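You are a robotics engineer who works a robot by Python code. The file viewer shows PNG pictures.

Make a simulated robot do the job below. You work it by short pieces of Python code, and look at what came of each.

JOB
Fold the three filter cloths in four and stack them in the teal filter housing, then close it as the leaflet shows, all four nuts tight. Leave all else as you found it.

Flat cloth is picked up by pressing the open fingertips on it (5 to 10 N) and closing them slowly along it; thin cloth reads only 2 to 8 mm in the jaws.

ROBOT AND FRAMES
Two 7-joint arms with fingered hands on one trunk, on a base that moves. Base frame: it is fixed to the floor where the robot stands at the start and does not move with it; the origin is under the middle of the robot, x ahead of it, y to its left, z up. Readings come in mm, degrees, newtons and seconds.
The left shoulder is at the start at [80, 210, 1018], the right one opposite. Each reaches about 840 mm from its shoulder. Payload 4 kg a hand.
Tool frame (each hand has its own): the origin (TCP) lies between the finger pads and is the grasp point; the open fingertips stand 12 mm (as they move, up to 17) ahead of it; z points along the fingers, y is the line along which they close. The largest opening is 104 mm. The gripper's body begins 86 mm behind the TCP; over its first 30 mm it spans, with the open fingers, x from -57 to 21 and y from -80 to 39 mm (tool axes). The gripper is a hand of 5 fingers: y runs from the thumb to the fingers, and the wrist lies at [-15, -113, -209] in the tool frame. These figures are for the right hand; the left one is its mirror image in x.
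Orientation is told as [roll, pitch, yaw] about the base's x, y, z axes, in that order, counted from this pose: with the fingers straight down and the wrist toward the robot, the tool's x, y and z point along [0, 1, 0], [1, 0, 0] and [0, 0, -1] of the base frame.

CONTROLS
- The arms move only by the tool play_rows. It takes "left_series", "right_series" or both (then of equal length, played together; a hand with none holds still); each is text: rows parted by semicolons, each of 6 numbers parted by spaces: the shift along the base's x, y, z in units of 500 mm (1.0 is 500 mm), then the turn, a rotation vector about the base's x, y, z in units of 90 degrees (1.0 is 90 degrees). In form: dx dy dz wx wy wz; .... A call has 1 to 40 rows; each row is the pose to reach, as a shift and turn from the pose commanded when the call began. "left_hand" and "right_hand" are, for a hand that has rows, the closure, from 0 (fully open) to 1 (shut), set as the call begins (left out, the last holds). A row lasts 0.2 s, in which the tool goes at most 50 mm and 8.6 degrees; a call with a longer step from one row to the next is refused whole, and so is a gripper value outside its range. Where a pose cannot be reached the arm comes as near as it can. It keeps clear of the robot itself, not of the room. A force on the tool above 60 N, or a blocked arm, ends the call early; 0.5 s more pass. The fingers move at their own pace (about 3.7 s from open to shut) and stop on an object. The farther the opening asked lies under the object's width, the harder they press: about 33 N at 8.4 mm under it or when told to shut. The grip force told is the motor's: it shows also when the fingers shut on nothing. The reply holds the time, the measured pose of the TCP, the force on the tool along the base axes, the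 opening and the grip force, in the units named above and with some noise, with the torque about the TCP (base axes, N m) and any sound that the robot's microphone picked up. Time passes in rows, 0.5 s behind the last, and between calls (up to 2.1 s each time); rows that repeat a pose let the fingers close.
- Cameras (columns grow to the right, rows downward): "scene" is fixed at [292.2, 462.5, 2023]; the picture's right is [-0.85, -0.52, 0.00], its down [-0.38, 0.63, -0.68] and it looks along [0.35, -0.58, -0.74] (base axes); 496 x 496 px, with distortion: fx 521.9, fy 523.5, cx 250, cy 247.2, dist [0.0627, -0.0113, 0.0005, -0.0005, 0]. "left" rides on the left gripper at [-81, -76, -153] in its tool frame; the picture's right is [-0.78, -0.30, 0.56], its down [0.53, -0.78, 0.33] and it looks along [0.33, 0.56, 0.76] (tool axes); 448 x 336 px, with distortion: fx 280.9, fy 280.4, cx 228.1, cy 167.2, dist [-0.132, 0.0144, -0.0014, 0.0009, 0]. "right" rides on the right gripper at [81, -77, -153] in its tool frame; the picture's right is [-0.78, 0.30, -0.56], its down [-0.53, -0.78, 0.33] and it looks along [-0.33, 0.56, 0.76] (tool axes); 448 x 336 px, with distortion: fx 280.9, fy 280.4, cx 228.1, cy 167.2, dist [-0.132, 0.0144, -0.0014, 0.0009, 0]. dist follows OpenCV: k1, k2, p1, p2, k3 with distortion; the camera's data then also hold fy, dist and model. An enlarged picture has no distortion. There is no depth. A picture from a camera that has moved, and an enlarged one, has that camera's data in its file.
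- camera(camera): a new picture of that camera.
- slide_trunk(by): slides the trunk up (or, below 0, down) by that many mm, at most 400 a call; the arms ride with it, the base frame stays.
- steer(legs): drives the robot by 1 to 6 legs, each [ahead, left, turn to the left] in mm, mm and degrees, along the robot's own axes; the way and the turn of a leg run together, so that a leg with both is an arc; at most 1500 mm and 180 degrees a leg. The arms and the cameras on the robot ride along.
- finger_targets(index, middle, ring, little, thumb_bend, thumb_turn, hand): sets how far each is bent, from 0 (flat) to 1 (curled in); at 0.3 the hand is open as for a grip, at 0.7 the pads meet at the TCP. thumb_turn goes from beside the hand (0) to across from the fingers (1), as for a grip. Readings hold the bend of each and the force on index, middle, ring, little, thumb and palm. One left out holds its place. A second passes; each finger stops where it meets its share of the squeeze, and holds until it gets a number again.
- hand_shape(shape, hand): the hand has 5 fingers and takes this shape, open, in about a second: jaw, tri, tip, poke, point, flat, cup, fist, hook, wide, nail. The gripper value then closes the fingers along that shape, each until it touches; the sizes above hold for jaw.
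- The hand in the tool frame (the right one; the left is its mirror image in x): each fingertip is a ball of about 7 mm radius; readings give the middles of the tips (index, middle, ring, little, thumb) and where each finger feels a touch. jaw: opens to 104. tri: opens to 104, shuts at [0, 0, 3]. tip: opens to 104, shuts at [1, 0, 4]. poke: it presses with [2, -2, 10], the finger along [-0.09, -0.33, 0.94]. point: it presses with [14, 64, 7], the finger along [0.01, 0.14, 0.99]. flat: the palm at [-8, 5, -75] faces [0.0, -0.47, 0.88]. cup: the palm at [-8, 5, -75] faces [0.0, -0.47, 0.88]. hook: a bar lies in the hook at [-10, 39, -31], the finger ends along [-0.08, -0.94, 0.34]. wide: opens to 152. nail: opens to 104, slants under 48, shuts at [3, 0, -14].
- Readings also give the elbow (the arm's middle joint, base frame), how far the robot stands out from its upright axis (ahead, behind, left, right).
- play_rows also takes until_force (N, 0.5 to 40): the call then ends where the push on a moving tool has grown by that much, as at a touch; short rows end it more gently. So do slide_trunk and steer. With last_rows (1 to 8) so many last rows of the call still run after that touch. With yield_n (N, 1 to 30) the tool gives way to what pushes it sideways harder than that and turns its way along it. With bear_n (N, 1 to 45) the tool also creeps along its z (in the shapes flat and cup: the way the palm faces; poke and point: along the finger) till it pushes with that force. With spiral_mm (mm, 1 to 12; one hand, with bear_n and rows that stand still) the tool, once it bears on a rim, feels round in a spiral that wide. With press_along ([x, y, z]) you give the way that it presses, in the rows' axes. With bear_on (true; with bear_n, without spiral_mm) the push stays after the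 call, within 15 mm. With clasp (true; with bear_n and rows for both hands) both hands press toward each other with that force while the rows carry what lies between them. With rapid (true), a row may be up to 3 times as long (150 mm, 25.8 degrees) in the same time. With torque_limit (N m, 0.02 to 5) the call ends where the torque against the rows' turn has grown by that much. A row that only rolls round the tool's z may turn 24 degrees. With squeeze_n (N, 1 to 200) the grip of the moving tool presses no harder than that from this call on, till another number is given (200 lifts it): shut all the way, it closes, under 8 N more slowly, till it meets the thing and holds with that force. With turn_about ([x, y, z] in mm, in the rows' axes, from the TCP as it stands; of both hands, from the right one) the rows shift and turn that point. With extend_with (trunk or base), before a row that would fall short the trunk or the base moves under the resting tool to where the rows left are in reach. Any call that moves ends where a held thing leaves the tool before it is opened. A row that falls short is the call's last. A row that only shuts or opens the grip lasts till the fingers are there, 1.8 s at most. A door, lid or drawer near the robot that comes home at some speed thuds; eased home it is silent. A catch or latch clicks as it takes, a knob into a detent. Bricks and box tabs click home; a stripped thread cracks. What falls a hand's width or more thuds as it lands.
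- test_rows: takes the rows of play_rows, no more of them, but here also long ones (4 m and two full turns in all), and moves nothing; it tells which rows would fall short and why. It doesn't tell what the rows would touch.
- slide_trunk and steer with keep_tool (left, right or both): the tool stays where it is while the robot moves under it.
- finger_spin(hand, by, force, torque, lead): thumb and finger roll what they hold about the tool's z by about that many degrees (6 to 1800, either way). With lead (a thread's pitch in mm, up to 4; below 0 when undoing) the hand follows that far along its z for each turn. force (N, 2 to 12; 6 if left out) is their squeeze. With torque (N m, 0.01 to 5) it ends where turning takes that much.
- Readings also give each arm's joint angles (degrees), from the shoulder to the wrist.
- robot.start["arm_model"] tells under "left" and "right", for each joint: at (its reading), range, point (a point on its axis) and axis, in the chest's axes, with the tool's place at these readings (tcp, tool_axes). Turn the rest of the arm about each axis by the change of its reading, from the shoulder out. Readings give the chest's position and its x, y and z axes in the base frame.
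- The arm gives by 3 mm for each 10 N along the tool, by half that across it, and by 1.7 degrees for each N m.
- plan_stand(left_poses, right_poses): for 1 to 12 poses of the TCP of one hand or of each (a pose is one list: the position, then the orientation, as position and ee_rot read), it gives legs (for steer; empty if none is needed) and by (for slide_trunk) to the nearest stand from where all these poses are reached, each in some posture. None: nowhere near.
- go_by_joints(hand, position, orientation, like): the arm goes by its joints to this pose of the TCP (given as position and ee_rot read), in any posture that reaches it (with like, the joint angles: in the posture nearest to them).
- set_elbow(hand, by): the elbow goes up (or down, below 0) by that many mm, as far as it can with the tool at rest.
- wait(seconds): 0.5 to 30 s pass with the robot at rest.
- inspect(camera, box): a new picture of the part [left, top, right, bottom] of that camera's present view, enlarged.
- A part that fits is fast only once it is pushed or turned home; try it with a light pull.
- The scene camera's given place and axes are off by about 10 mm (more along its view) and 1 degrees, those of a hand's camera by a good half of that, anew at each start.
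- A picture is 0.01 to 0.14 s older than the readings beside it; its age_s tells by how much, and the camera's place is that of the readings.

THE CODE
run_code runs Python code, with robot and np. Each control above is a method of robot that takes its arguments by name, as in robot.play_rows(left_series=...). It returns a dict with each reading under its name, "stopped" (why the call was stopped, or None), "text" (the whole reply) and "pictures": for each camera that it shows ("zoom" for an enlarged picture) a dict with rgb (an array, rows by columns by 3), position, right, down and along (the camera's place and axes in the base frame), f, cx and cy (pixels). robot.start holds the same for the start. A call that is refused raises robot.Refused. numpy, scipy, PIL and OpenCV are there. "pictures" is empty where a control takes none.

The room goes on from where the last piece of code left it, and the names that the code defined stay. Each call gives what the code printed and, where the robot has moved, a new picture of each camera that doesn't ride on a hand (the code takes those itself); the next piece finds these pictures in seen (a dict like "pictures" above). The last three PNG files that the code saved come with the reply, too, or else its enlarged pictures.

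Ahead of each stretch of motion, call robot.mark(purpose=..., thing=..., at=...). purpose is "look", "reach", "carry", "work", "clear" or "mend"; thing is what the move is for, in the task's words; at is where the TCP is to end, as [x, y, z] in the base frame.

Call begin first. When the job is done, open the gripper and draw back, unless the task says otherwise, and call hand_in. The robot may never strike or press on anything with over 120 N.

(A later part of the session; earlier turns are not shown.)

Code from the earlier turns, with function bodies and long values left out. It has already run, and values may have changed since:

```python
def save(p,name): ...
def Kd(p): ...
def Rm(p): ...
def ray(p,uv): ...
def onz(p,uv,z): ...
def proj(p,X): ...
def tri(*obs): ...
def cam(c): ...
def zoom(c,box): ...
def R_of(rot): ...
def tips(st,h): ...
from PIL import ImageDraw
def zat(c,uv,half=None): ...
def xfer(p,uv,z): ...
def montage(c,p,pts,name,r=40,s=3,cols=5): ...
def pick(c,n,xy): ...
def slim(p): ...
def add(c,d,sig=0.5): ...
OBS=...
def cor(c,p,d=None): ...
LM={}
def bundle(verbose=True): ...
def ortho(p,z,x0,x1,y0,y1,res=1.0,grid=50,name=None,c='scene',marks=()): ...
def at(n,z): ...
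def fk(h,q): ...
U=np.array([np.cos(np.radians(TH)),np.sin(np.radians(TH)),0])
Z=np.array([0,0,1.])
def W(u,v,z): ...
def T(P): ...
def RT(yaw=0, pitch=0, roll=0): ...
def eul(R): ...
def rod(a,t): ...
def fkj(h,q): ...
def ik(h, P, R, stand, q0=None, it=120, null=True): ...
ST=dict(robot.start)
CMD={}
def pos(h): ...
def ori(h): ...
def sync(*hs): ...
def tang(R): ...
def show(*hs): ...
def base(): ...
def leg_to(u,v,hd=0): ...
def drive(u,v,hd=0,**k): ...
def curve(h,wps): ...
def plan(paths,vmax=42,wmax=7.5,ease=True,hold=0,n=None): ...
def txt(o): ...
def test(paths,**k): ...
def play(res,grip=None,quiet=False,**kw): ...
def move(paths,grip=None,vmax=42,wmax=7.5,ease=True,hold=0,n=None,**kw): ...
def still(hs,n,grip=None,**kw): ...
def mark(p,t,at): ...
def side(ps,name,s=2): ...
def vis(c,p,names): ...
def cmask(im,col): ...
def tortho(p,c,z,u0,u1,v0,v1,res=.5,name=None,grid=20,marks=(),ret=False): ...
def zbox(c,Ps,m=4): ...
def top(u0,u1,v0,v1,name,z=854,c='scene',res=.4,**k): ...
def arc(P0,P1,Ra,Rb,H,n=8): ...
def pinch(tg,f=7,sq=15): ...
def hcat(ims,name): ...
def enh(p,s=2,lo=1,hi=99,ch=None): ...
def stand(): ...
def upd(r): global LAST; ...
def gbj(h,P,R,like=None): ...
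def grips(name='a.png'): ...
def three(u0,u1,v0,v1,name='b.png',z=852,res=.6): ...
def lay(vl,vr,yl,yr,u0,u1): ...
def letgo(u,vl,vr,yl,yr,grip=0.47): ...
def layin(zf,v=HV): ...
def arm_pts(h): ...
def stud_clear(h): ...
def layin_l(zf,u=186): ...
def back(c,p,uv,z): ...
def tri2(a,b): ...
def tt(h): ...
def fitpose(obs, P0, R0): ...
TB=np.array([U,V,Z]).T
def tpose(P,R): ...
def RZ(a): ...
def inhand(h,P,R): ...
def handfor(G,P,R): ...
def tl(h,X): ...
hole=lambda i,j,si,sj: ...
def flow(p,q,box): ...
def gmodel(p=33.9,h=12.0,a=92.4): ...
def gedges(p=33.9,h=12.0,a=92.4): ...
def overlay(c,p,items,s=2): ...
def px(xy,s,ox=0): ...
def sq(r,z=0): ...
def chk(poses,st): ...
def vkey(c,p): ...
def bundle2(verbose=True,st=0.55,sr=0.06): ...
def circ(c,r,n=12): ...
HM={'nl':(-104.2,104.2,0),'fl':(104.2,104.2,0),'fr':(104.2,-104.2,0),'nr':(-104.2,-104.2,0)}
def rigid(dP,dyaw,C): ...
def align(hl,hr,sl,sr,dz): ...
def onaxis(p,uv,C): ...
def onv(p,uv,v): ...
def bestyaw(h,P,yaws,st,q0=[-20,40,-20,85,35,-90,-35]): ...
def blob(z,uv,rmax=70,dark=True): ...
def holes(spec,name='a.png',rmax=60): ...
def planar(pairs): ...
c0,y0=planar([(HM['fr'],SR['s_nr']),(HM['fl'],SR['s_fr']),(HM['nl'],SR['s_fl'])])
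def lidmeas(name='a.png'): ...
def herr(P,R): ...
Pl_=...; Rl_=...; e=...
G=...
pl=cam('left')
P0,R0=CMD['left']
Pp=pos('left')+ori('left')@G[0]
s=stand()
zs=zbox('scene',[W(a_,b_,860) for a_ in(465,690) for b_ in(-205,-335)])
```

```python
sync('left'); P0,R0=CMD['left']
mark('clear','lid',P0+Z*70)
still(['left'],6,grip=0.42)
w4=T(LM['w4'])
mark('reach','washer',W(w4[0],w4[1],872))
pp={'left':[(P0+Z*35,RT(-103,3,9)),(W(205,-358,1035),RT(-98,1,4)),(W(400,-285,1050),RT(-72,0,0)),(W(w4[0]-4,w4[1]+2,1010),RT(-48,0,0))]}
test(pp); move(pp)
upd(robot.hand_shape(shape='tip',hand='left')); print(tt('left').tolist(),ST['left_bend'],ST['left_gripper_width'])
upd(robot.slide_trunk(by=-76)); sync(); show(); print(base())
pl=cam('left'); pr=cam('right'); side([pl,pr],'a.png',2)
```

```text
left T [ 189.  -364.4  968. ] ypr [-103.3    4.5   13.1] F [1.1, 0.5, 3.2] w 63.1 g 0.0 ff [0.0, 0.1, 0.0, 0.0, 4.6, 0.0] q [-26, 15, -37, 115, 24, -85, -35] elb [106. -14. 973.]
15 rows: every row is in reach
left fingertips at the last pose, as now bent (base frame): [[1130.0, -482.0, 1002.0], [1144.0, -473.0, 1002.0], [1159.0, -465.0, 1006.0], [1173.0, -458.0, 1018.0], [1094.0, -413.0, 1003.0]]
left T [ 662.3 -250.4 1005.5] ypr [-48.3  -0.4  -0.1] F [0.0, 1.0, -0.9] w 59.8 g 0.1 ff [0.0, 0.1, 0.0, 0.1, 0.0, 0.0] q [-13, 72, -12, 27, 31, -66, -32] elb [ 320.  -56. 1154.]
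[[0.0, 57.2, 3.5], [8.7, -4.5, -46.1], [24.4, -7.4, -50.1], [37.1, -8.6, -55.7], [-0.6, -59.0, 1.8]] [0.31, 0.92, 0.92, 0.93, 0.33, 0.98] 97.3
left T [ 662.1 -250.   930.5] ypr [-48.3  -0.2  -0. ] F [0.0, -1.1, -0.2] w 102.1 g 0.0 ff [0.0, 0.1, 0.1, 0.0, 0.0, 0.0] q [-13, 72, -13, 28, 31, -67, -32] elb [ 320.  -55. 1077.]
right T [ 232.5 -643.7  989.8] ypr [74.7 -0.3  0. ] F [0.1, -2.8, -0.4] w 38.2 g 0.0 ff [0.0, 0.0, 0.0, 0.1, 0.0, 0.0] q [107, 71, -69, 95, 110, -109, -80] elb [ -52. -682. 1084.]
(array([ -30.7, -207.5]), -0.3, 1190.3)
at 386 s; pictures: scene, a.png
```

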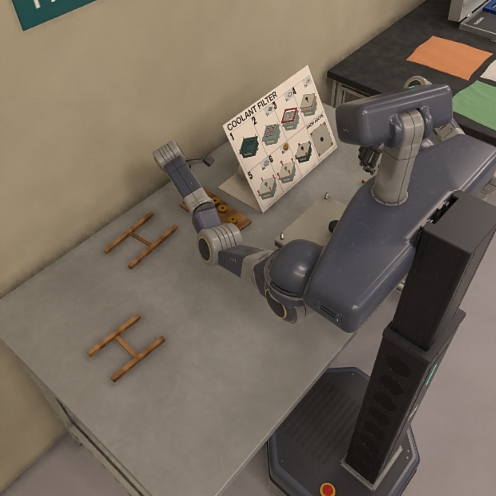

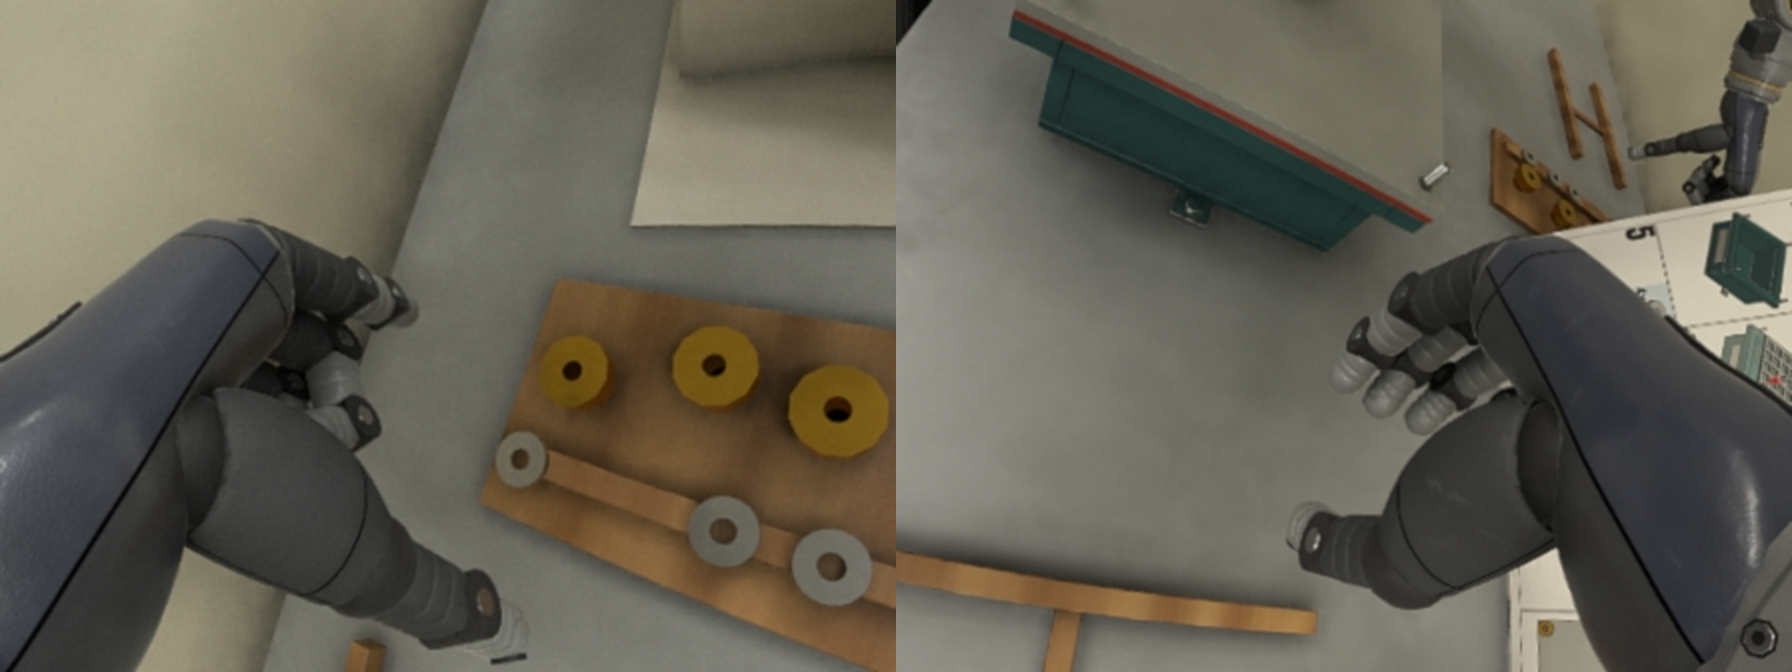

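```python
a1=vis('left',pl,['w4','w3','w2','n4','n3','n2']); montage('left',pl,a1,'a.png',r=70,s=2,cols=6); print(list(a1))
```

```text
['w4', 'w3', 'w2', 'n4', 'n3', 'n2']
at 386 s; pictures: a.png
```

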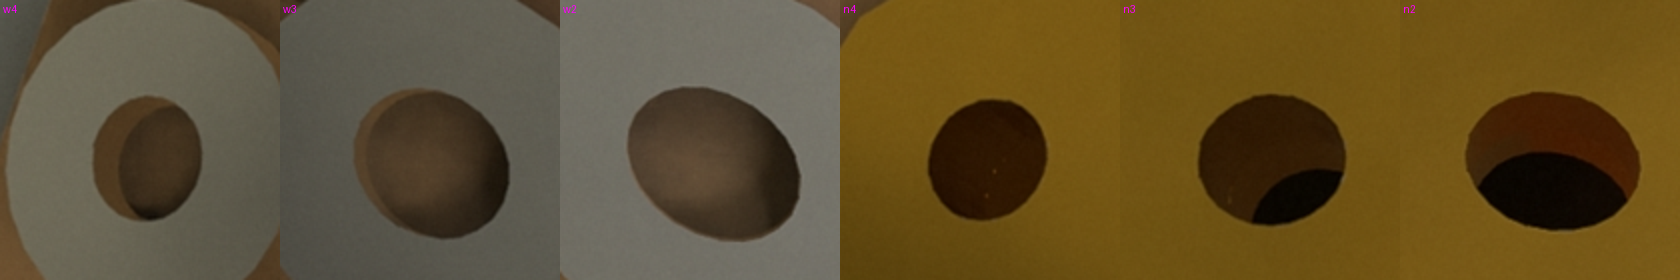

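```python
add('left',{'w4':(148,158),'w3':(432,163),'w2':(714,164),'n4':(987,160),'n3':(1272,160),'n2':(1553,161)},0.35)
_=bundle2(1)
print({k:T(LM[k]).round(1).tolist() for k in LM if k[0] in 'sn' or k in('w1','w2','w3','w4')})
o=[o for o in OBS if o[3]=='w4'][-1]; Pw=onz(cor('left',o[1]),o[2],LM['w4'][2]); print(T(Pw))
Rw=RT(-48,0,0); Pg=Pw.copy(); Pg[2]=882
move({'left':[(Pg+Z*15,Rw),(Pg,Rw)]},vmax=6,grip=0.66,hold=2)
print(tt('left').tolist())
ZB=[165,160,295,257]
def hv(name='a.png',items=(),s=3):
    z=zoom('left',ZB); im=overlay('left',z,list(items),s); d=ImageDraw.Draw(im); L_=cor('left',z)
    for t in tips(ST,'left')[[0,4]]:
        c=(proj(L_,t)[0]+.5)*s; r=7*z['f']*s/((t-L_['position'])@L_['along']); d.ellipse([c[0]-r,c[1]-r,c[0]+r,c[1]+r],outline=(255,0,0))
    im.save(name); return z
WE=circ((0,0,0),11.75,32)+circ((0,0,0),4.4,24)
z=hv(items=[(Pw,RZ(0),WE,(0,255,255,160))])
```

```text
scene [-6.09  2.25 -1.02 -1.3  -0.99  0.58] [1.3  1.48 1.28 0.05 0.05 0.04]
left [ 4.56 -2.96  5.73 -0.42  0.06  0.06] [0.56 0.45 0.6  0.05 0.05 0.05]
right [ 2.35 -2.99 -1.78  0.35  0.29 -0.39] [0.64 0.56 0.73 0.06 0.07 0.06]
pitch 208.29 {'cloth': 852.1, 'stud': 975.3, 'grid': 868.4, 'lid': 872.6, 'gask': 868.5, 'nut': 875.6, 'wash': 870.6} 35.6
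[('scene', 'tL', [-0.7, -1.4]), ('left', 'iL', [1.0, -0.1]), ('right', 'iR', [-0.3, 0.9])]
right [ 100. -510. 1182.] [ 0.49  0.64  0.05  0.03 -0.02 -0.  ]
left [ 102. -562. 1180.] [ 0.26 -0.51  0.11 -0.03 -0.02  0.01]
right [ 104. -928. 1182.] [ 0.48  0.26 -0.13  0.   -0.02 -0.01]
left [ 573. -123. 1137.] [ 0.07 -0.42  0.14 -0.02 -0.01 -0.01]
right [ 134. -696. 1218.] [ 0.46  0.04  0.05  0.01 -0.02 -0.04]
left [ 551. -245. 1083.] [ 0.27 -0.7   0.16 -0.03 -0.01 -0.  ]
{'s_fl': [292.0, -259.1, 975.4], 's_fr': [293.2, -467.4, 975.3], 's_nl': [83.7, -260.4, 975.4], 's_nr': [84.9, -468.6, 975.3], 'n1': [499.0, -279.0, 875.6], 'w1': [507.8, -241.7, 870.6], 'n2': [556.9, -294.3, 875.6], 'w2': [550.0, -246.3, 870.6], 'n3': [598.2, -302.8, 875.6], 'w3': [584.1, -248.1, 870.6], 'n4': [651.5, -292.2, 875.6], 'w4': [666.2, -252.6, 870.6]}
[ 665.59961489 -251.91956855  870.59887658]
left T [ 666.  -252.5  880.8] ypr [-47.9   0.2   0. ] F [1.5, -0.6, 1.4] w 35.2 g 0.1 ff [0.1, 0.1, 0.1, 0.0, 0.0, 0.0] q [-14, 70, -12, 21, 32, -59, -35] elb [ 314.  -59. 1068.]
[[0.1, 23.7, 3.8], [8.9, -4.1, -46.9], [24.4, -7.0, -55.6], [36.4, -8.0, -61.9], [0.1, -26.0, 3.5]]
at 388 s; pictures: scene, a.png
```

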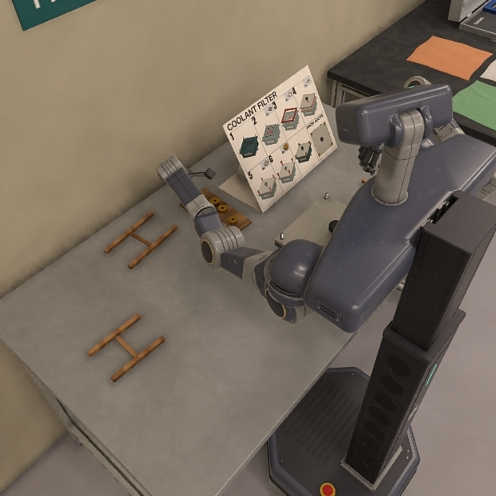

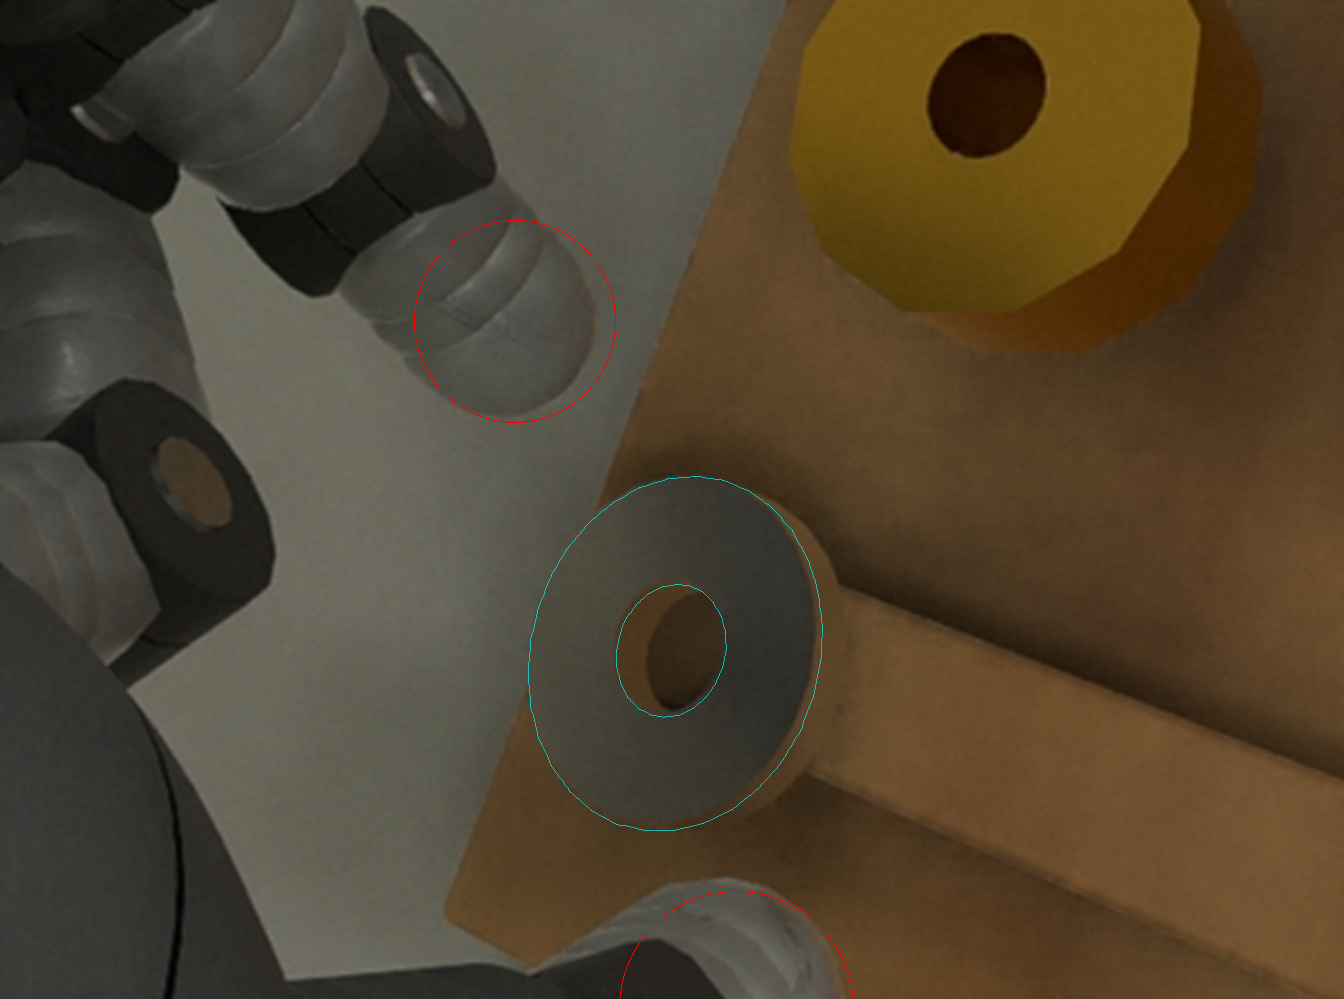

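```python
sync('left'); Pg=Pw+1.0*Rw[:,1]-0.6*Rw[:,0]; Pg[2]=872.4
move({'left':[(Pg,Rw)]},vmax=5,grip=0.70,hold=1)
mark('carry','washer',W(293,-467,966))
still(['left'],5,grip=1.0,squeeze_n=5)
print(tt('left')[[0,4]].tolist(),ST.get('left_touch'))
z=hv('a.png',[(Pw,RZ(0),WE,(0,255,255,160))],2)
```

```text
left T [ 665.8 -253.1  872.3] ypr [-47.9  -0.   -0.1] F [0.0, -0.5, 1.0] w 33.4 g 0.1 ff [0.0, 0.1, 0.0, 0.0, 0.1, 0.0] q [-14, 70, -12, 20, 32, -58, -36] elb [ 314.  -60. 1068.]
left T [ 665.9 -253.1  872.4] ypr [-47.9  -0.   -0.1] F [0.3, -1.2, 1.6] w 20.1 g 5.2 ff [4.2, 0.0, 0.0, 0.0, 3.4, 0.1] q [-14, 70, -12, 20, 32, -58, -36] elb [ 314.  -60. 1068.]
[[-0.2, 16.2, 4.3], [-0.4, -16.7, 2.7]] [[0.9, 10.9, 4.0], None, None, None, [-1.4, -11.1, 3.0]]
at 392 s; pictures: scene, a.png
```

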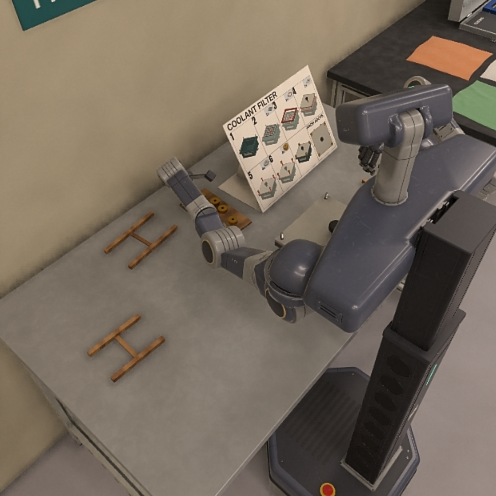

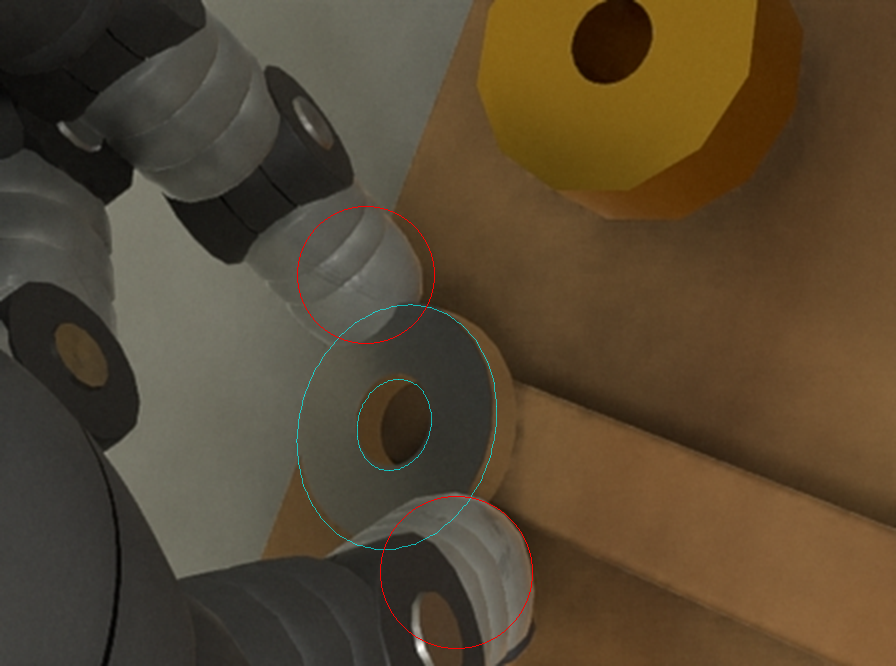

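```python
GW=inhand('left',Pw,RZ(0)); GW=(GW[0],np.diag([1.,-1,-1])); print(GW[0])
Rs_=RT(-70,0,0); P0,R0=CMD['left']
def over(S,R,z): P=S-R@GW[0]; P[2]=z; return P
move({'left':[(P0+Z*14,Rw)]},vmax=7,ease=False)
z1=zoom('left',ZB)
pp={'left':[(W(650,-252,925),Rw),(W(570,-252,990),RT(-52,0,0)),(W(430,-290,1022),RT(-62,0,0)),(W(315,-435,1022),Rs_),(over(LM['s_fr'],Rs_,1005),Rs_)]}
move(pp,vmax=38,hold=1)
print(tt('left')[[0,4]].tolist(),ST.get('left_touch'))
def held(h='left'): return pos(h)+ori(h)@GW[0],ori(h)@GW[1]
SE=circ((0,0,0),3.0,20)
z=hv('a.png',[held()+(WE,(0,255,255,160)),(LM['s_fr'],RZ(0),SE,(255,0,255,200))],3)
```

```text
[ 0.60410429 -1.09610051  1.8000718 ]
left T [ 666.1 -253.   886.2] ypr [-47.9  -0.   -0.1] F [0.2, -0.4, -1.9] w 20.2 g 5.1 ff [3.7, 0.0, 0.1, 0.0, 3.7, 0.0] q [-14, 70, -12, 22, 32, -60, -35] elb [ 315.  -60. 1070.]
left T [ 292.5 -468.5 1005. ] ypr [-70.1  -0.2   0.2] F [1.3, 0.4, 1.0] w 20.2 g 4.9 ff [3.6, 0.1, 0.0, 0.0, 3.6, 0.0] q [-41, 55, -26, 84, 24, -95, 5] elb [ 229. -146. 1003.]
[[-0.2, 16.2, 4.3], [-0.4, -16.7, 2.7]] [[-0.2, 10.7, 3.8], None, None, None, [-1.5, -11.2, 4.8]]
at 397 s; pictures: scene, a.png
```

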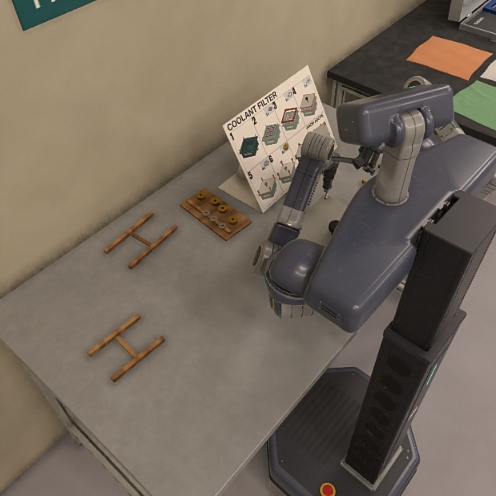

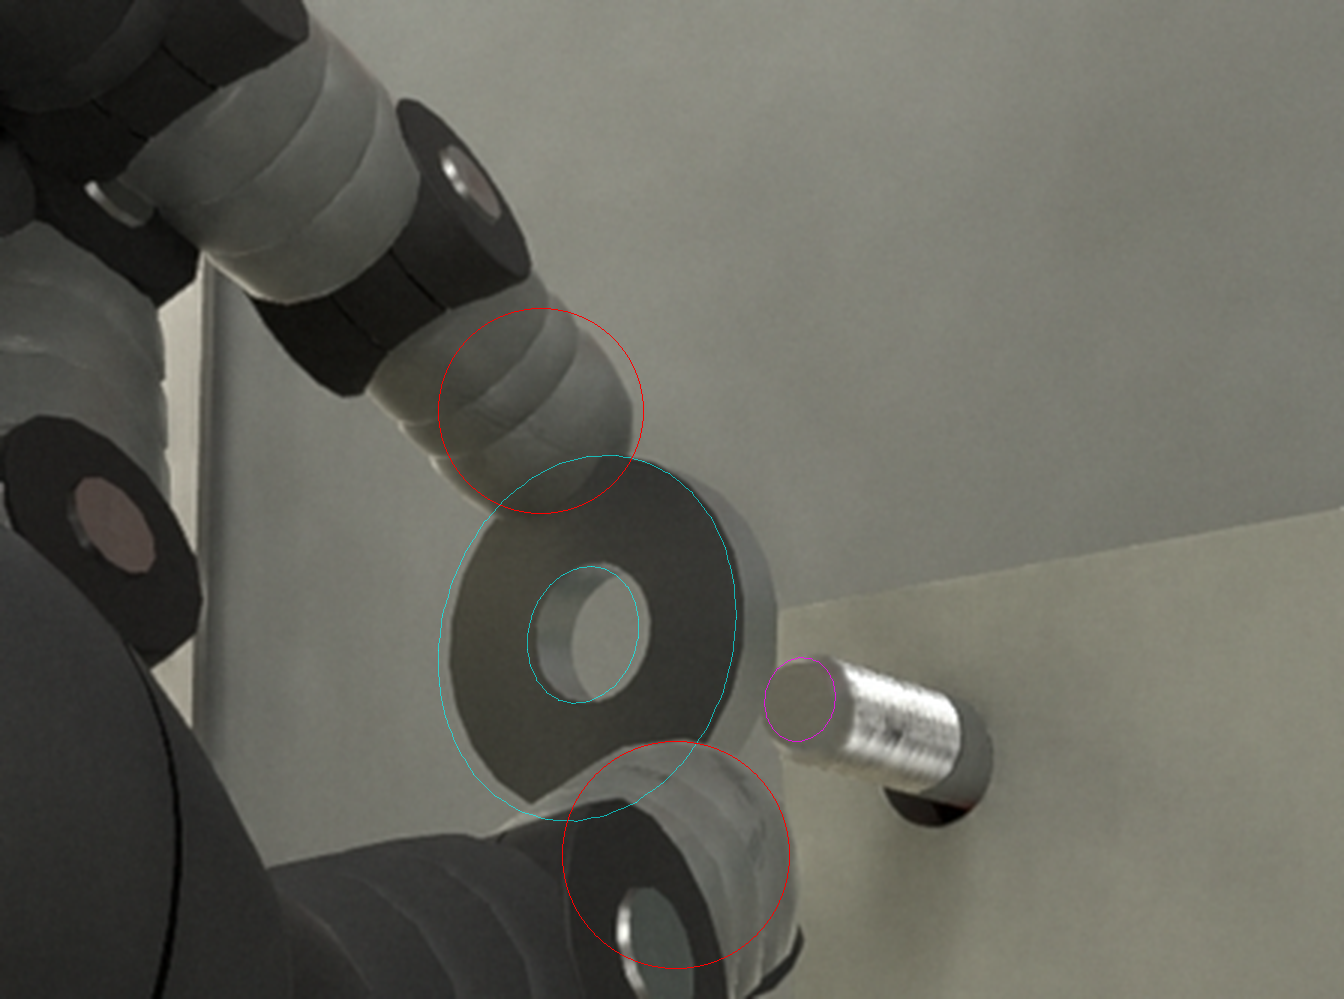

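```python
L_=cor('left',z); Pw_,_=held()
Ph=onz(L_,px((594,632),3),Pw_[2]); Sp=onz(L_,px((801,703),3),975.35); print(T(Ph),T(Sp))
pr=cam('right'); q=proj(cor('right',pr),(Ph+Sp)/2)[0]; zr=zat('right',q)
overlay('right',zr,[(Ph,RZ(0),WE,(0,255,255,160)),(Sp,RZ(0),SE,(255,0,255,200))],3).save('b.png')
```

```text
[ 291.78103301 -467.3153304  1003.20588495] [ 293.0956271  -467.09724106  975.35      ]
at 397 s; pictures: b.png
```

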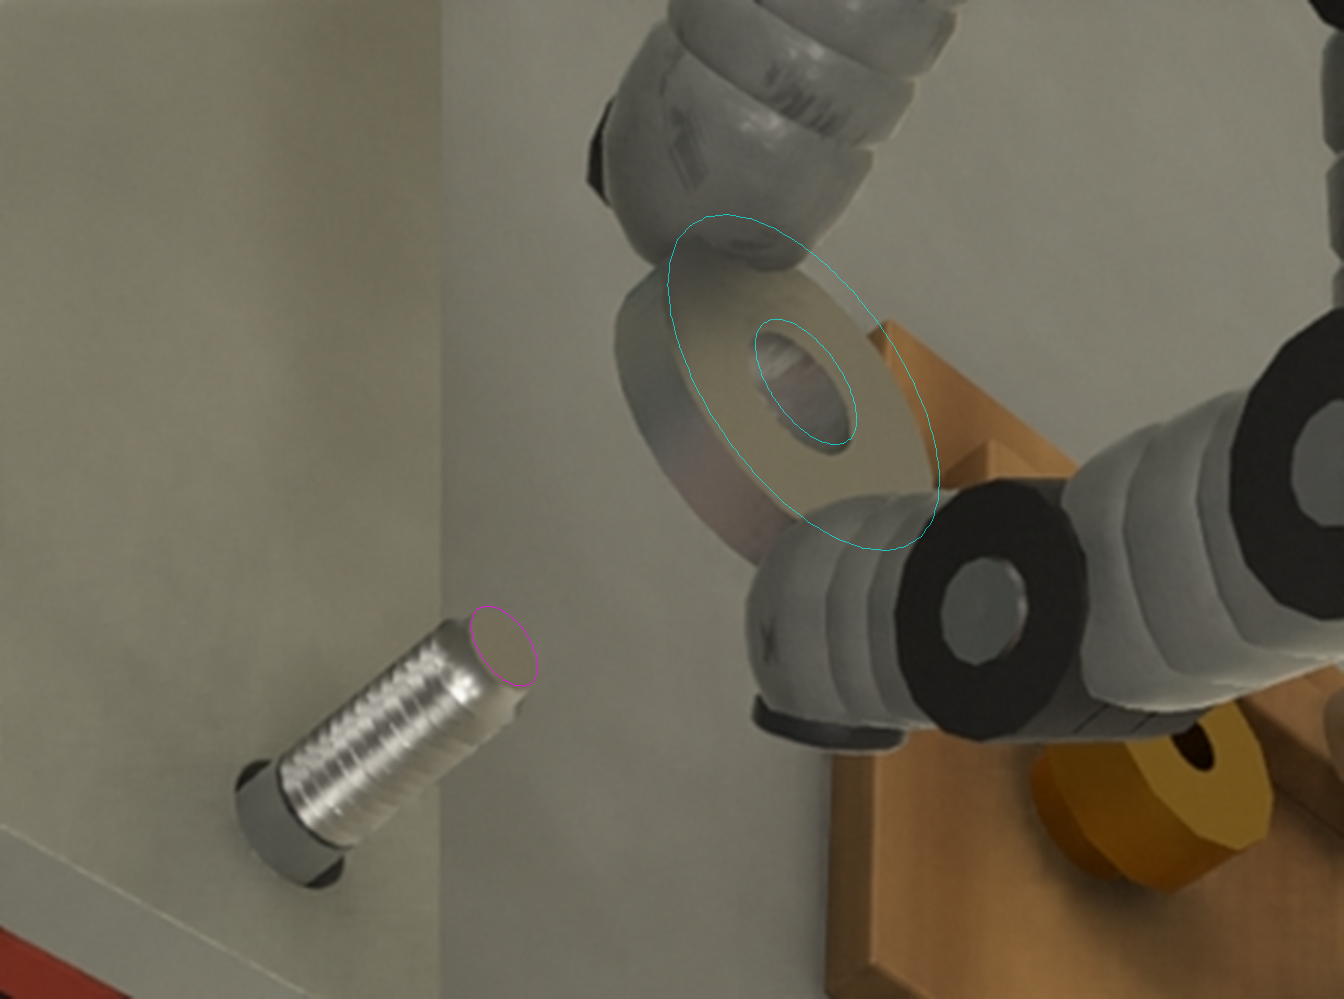

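```python
R_c=cor('right',zr)
Ph,e1=tri((L_,px((594,632),3)),(R_c,px((800,393),3))); Sp,e2=tri((L_,px((801,703),3)),(R_c,px((505,648),3))); print(T(Ph),e1,T(Sp),e2)
sync('left'); P0,R0=CMD['left']; d=Sp-Ph; print(TB.T@d)
P1=P0+d+Z*9; 
move({'left':[(P1,None),(P1-Z*4,None),(P1-Z*12,None)]},vmax=5,ease=False)
zr=zat('right',q); z=zoom('left',ZB); side([z,zr],'a.png',2); print(ST.get('left_touch'))
```

```text
[ 292.11837559 -467.48276042 1002.5       ] [0.1, 0.1] [ 293.16828238 -467.09844839  975.2       ] [0.0, 0.0]
[  1.04990679   0.38431203 -27.3       ]
left T [ 293.8 -467.7  975. ] ypr [-70.1  -0.1   0.1] F [0.3, -0.7, 1.1] w 20.2 g 5.1 ff [3.7, 0.0, 0.0, 0.1, 3.6, 0.0] q [-40, 50, -27, 84, 23, -91, 4] elb [ 221. -134.  986.]
[[-0.2, 10.3, 4.4], None, None, None, [-1.3, -11.9, 4.2]]
at 398 s; pictures: scene, a.png
```

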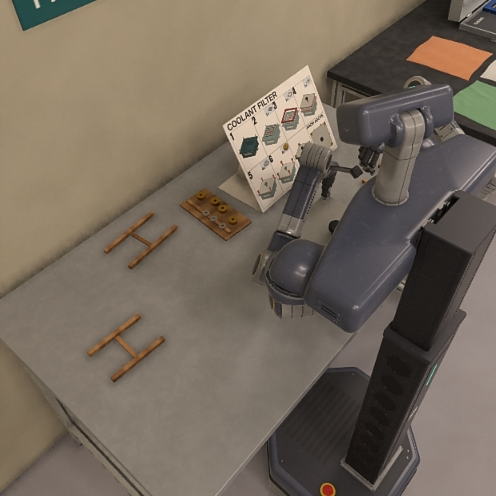

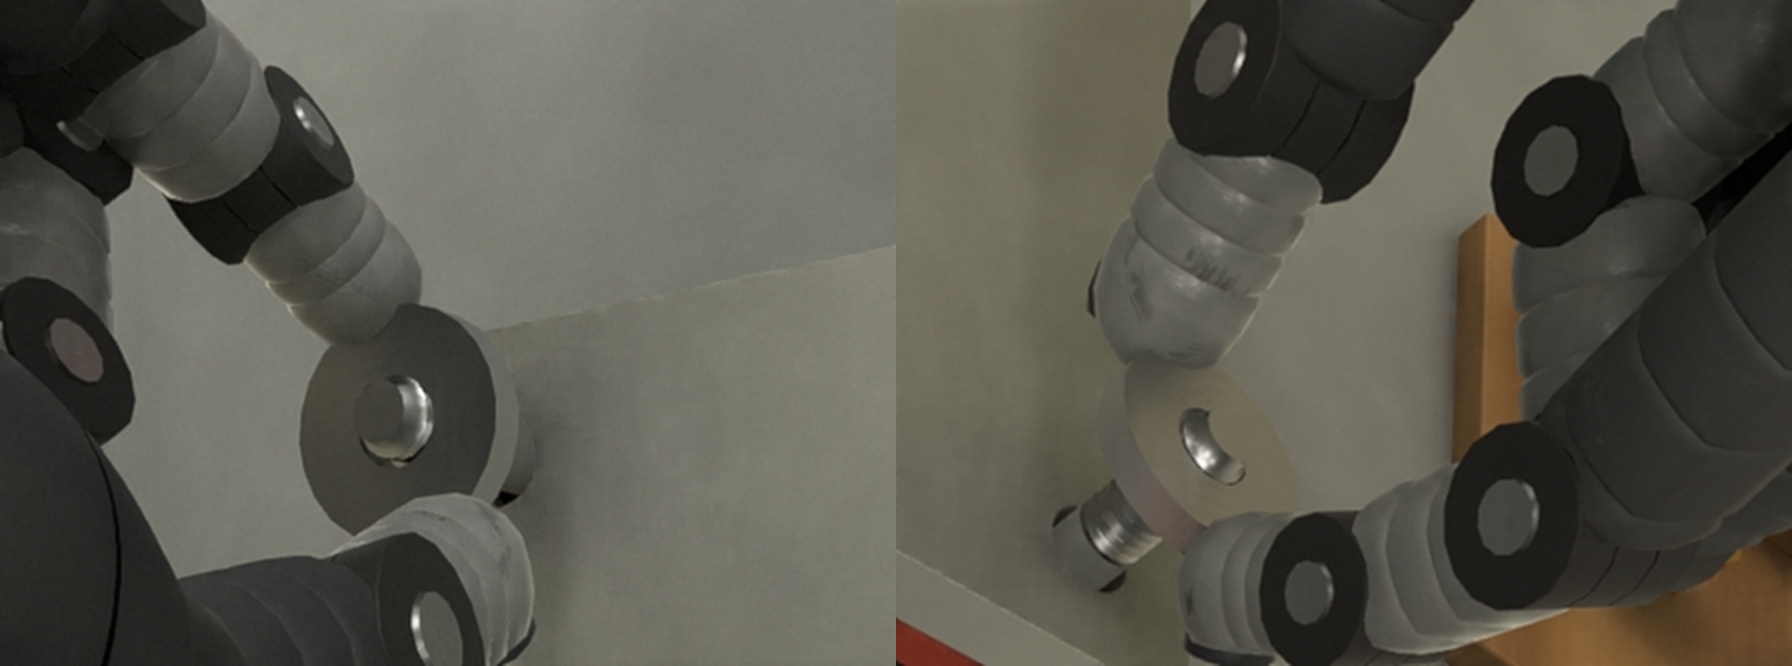

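```python
def release_washer():
    P0,R0=CMD['left']; P1=P0.copy(); P1[2]=966.3
    move({'left':[(P1,None)]},vmax=5,ease=False,quiet=True)
    mark('clear','washer',P1+Z*50)
    still(['left'],2,grip=0.67)
def item(n):
    o=[o for o in OBS if o[3]==n and o[0]=='left'][-1]
    return onz(cor('left',o[1]),o[2],LM[n][2]) if np.linalg.norm(np.array(o[1]['position'])-LM[n])<300 else LM[n].copy()
def fetch(n,yaw,zg,via,grip,thing,dx=0.0,dy=0.3):
    global Pw,Rw
    Pw=item(n); Rw=RT(yaw,0,0); Pg=Pw+dy*Rw[:,1]+dx*Rw[:,0]; Pg[2]=zg; P0,R0=CMD['left']
    mark('reach',thing,Pg)
    pp={'left':[(P0+Z*32,R0)]+via+[(Pg+Z*75-U*8,Rw),(Pg+Z*25,Rw)]}
    move(pp,grip=grip,quiet=True)
    err=CMD['left'][0]-pos('left'); print('lag',err.round(1))
    sync('left'); move({'left':[(Pg,Rw)]},vmax=9,hold=1)
release_washer()
zr=zat('right',q)
fetch('w3',-75,872.4,[(W(320,-430,1025),RT(-70,0,0)),(W(440,-290,1022),RT(-72,0,0))],0.68,'washer')
z=hv('a.png',[(Pw,RZ(0),WE,(0,255,255,160))],2)
zr=zat('right',q); side([zr],'b.png',2)
```

```text
left T [ 294.1 -468.   966.4] ypr [-70.1  -0.1   0.1] F [-0.2, -0.8, 0.6] w 34.2 g 0.0 ff [0.1, 0.1, 0.1, 0.1, 0.0, 0.0] q [-40, 49, -27, 84, 23, -90, 4] elb [ 218. -130.  982.]
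lag [-0.   0.3 -0.3]
left T [ 583.6 -247.3  872.3] ypr [-75.2   0.1  -0.1] F [0.0, -1.3, 0.4] w 34.2 g 0.0 ff [0.0, 0.0, 0.1, 0.1, 0.1, 0.0] q [-10, 59, -13, 41, 42, -78, -58] elb [ 290.  -36. 1017.]
at 406 s; pictures: scene, a.png, b.png
```

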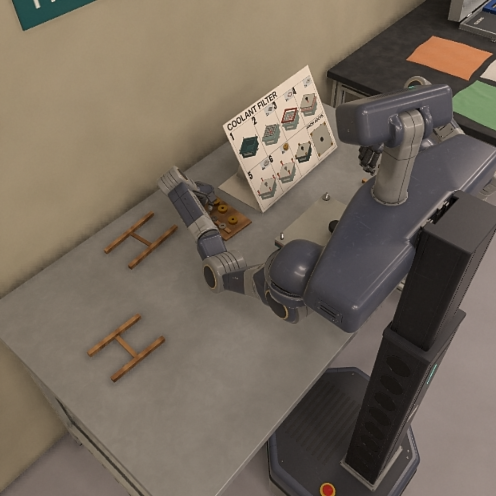

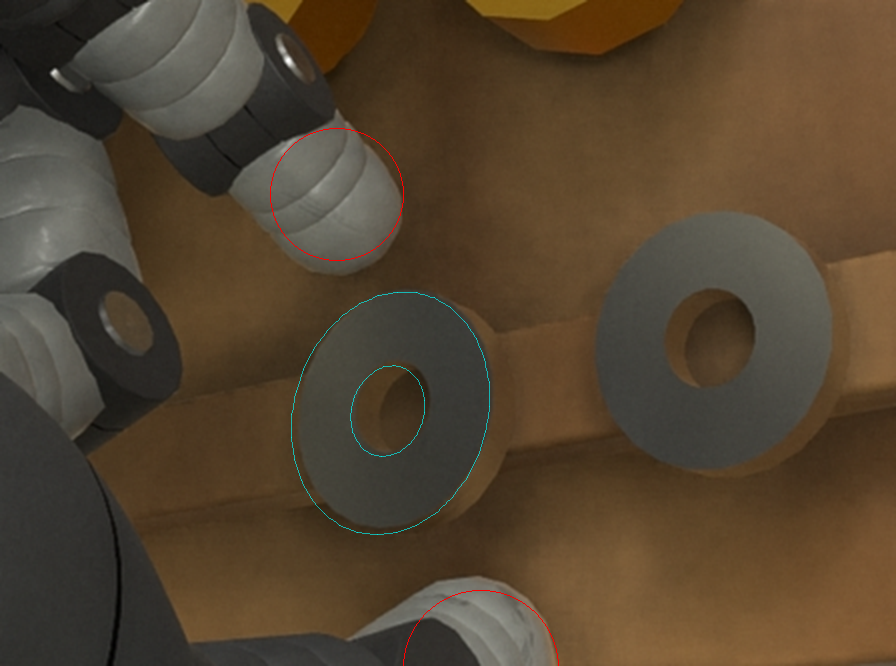

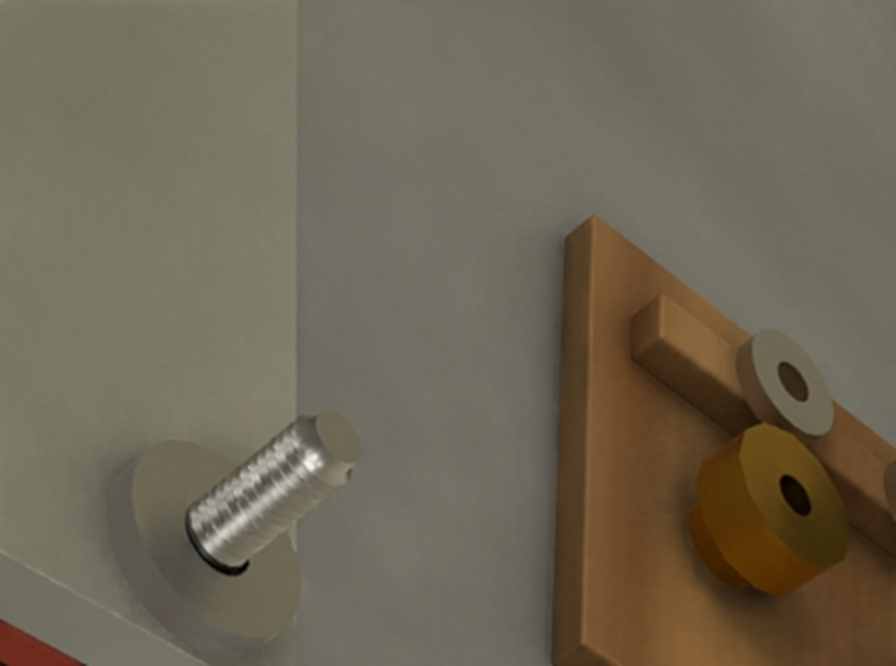

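```python
OBS.append(('left',slim(z),px((709,337),2),'w2',0.35))
def bring(stud,yaw,via,zc,thing,sq_,model,s=3):
    global GW,z,zr,Rs_,SN
    SN=stud; mark('carry',thing,LM[stud]-Z*9)
    still(['left'],4,grip=1.0,squeeze_n=sq_)
    print(tt('left')[[0,4]].tolist(),ST.get('left_touch'))
    if min(ST['left_finger forces'][0],ST['left_finger forces'][4])<1.5: print('NO GRIP'); z=hv(); return
    GW=(inhand('left',Pw,RZ(0))[0],np.diag([1.,-1,-1])); Rs_=RT(yaw,0,0); P0,R0=CMD['left']
    pp={'left':[(P0+Z*22,R0)]+via+[(over(LM[stud],Rs_,zc+18),Rs_),(over(LM[stud],Rs_,zc),Rs_)]}
    move(pp,vmax=36,hold=1)
    print(tt('left')[[0,4]].tolist(),ST.get('left_touch'))
    z=hv('a.png',[held()+(model,(0,255,255,110)),(LM[stud],RZ(0),SE,(255,0,255,140))],3)
    pr=cam('right'); q=proj(cor('right',pr),(held()[0]+LM[stud])/2)[0]; print('right px',q.round())
    if 0<q[0]<448 and -15<q[1]<336:
        zr=zat('right',q); overlay('right',zr,[held()+(model,(0,255,255,110)),(LM[stud],RZ(0),SE,(255,0,255,140))],3).save('b.png')
print(bestyaw('left',W(292,-259,1005),[-70,-85,-100,-115],stand(),ST['left_joint angles']))
test({'left':[(W(480,-252,990),RT(-85,0,0)),(W(292,-259,1005),RT(-100,0,0))]})
```

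```text
[(-70, 0.0, 27, 120), (-85, 0.0, 32, 115), (-100, 0.0, 32, 109), (-115, 0.0, 29, 102)]
10 rows: every row is in reach
left fingertips at the last pose, as now bent (base frame): [[740.0, -415.0, 1001.0], [759.0, -392.0, 1052.0], [775.0, -394.0, 1061.0], [786.0, -397.0, 1067.0], [758.0, -369.0, 1002.0]]
at 406 s; pictures: scene
```

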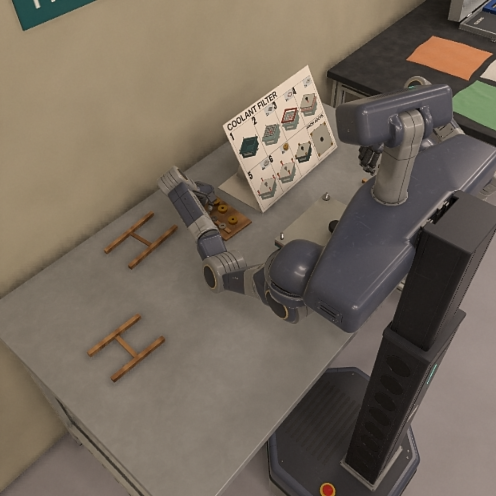

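```python
bring('s_fl',-100,[(W(540,-250,950),RT(-79,0,0)),(W(400,-255,1015),RT(-92,0,0))],1005,'washer',5,WE)
```

```text
left T [ 583.6 -247.3  872.3] ypr [-75.2   0.1  -0.1] F [0.0, -1.3, 0.3] w 16.2 g 4.7 ff [5.1, 0.1, 0.1, 0.1, 5.1, 0.0] q [-10, 59, -13, 41, 42, -78, -58] elb [ 290.  -36. 1017.]
[[-1.4, 14.8, 4.6], [0.2, -16.2, 2.9]] [[-0.7, 10.0, 3.9], None, None, None, [0.0, -10.4, 3.2]]
left T [ 292.3 -258.5 1004.8] ypr [-1.002e+02 -1.000e-01  0.000e+00] F [0.8, -1.0, 0.5] w 16.2 g 4.1 ff [5.0, 0.0, 0.0, 0.1, 5.2, 0.0] q [8, 52, -47, 109, 72, -101, -22] elb [270.  50. 995.]
[[-1.4, 14.8, 4.6], [0.2, -16.2, 2.9]] [[0.1, 9.8, 4.2], None, None, None, [1.1, -10.9, 3.0]]
right px [282. -24.]
at 411 s; pictures: scene, a.png
```

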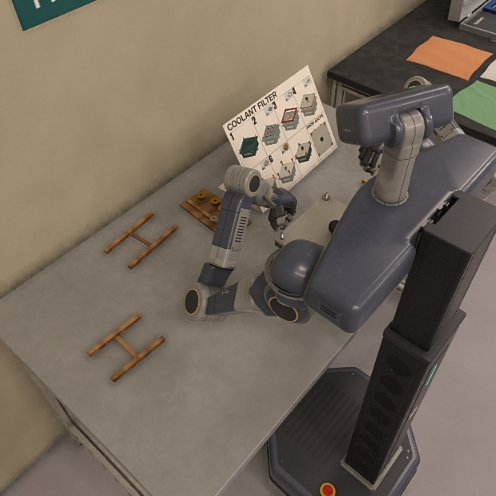

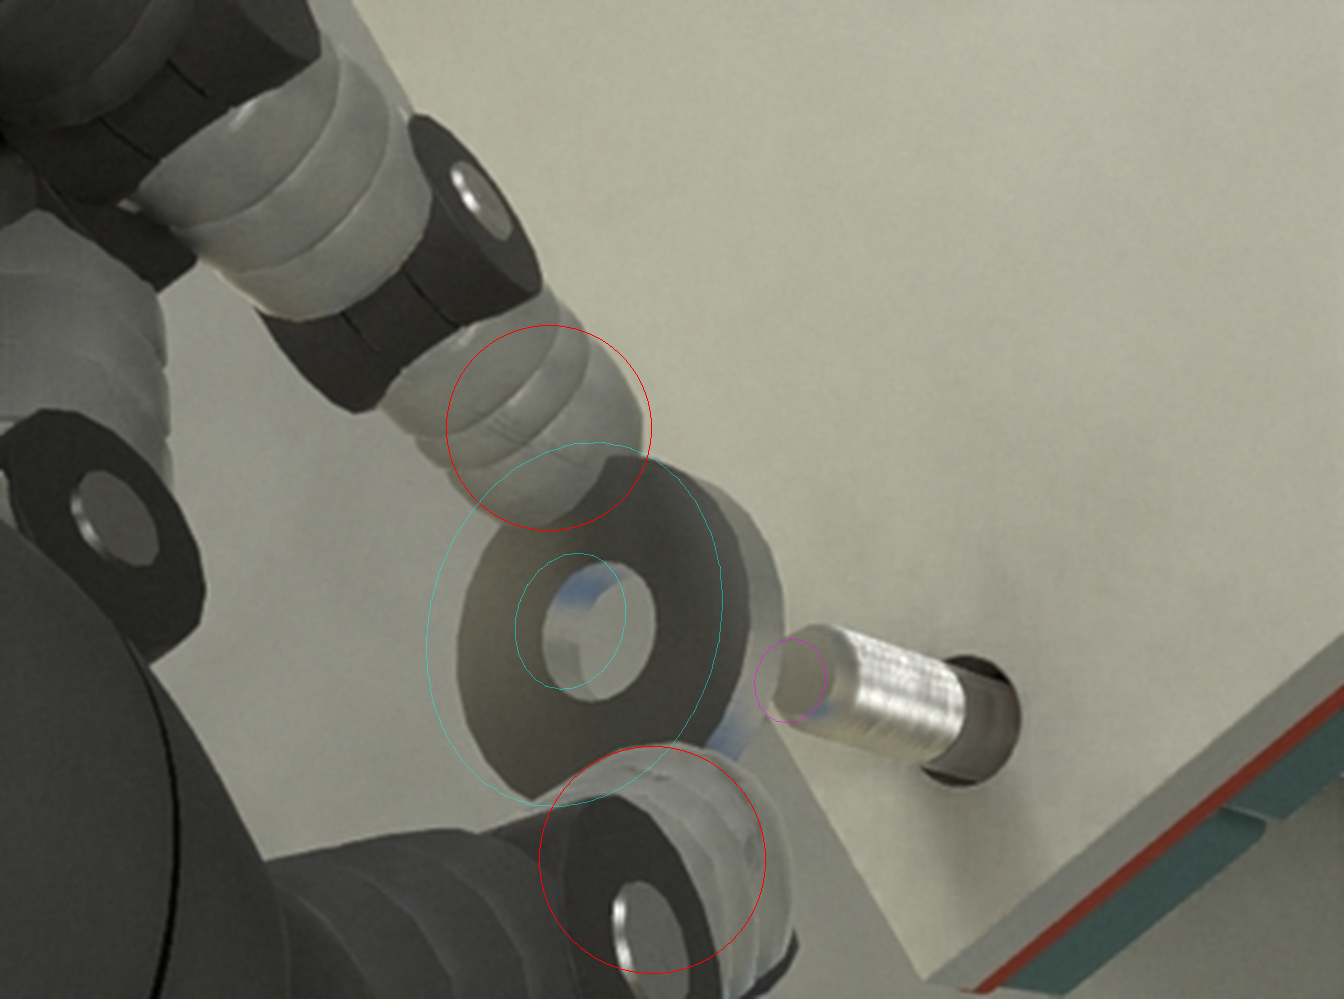

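```python
def seat(hxy,sxy,ztool,drop,stop=True):
    L_=cor('left',z); Ph=onz(L_,px(hxy,3),pos('left')[2]-ztool); Sp=onz(L_,px(sxy,3),975.3)
    sync('left'); P0,R0=CMD['left']; d=Sp-Ph; print('stud',T(Sp).round(1),'d',(TB.T@d).round(2),'in hand',tl('left',Ph))
    P1=P0+d+Z*9
    move({'left':[(P1,None),(P1-Z*4,None),(P1-Z*drop,None)]},vmax=5,ease=False); print(ST.get('left_touch'))
seat((599,631),(800,673),2.5,13)
z2=zoom('left',ZB); side([z2],'a.png',2)
```

```text
stud [ 291.1 -259.1  975.3] d [ 2.00e-02 -2.07e+00 -2.70e+01] in hand [-1.4 -1.2  2.5]
left T [ 292.5 -260.8  974.3] ypr [-1.002e+02 -1.000e-01  0.000e+00] F [0.2, -0.3, 0.5] w 16.3 g 5.2 ff [5.1, 0.0, 0.1, 0.1, 5.1, 0.0] q [10, 47, -50, 109, 68, -99, -25] elb [251.  54. 976.]
[[0.7, 9.8, 3.9], None, None, None, [-1.4, -10.8, 2.9]]
at 412 s; pictures: scene, a.png
```

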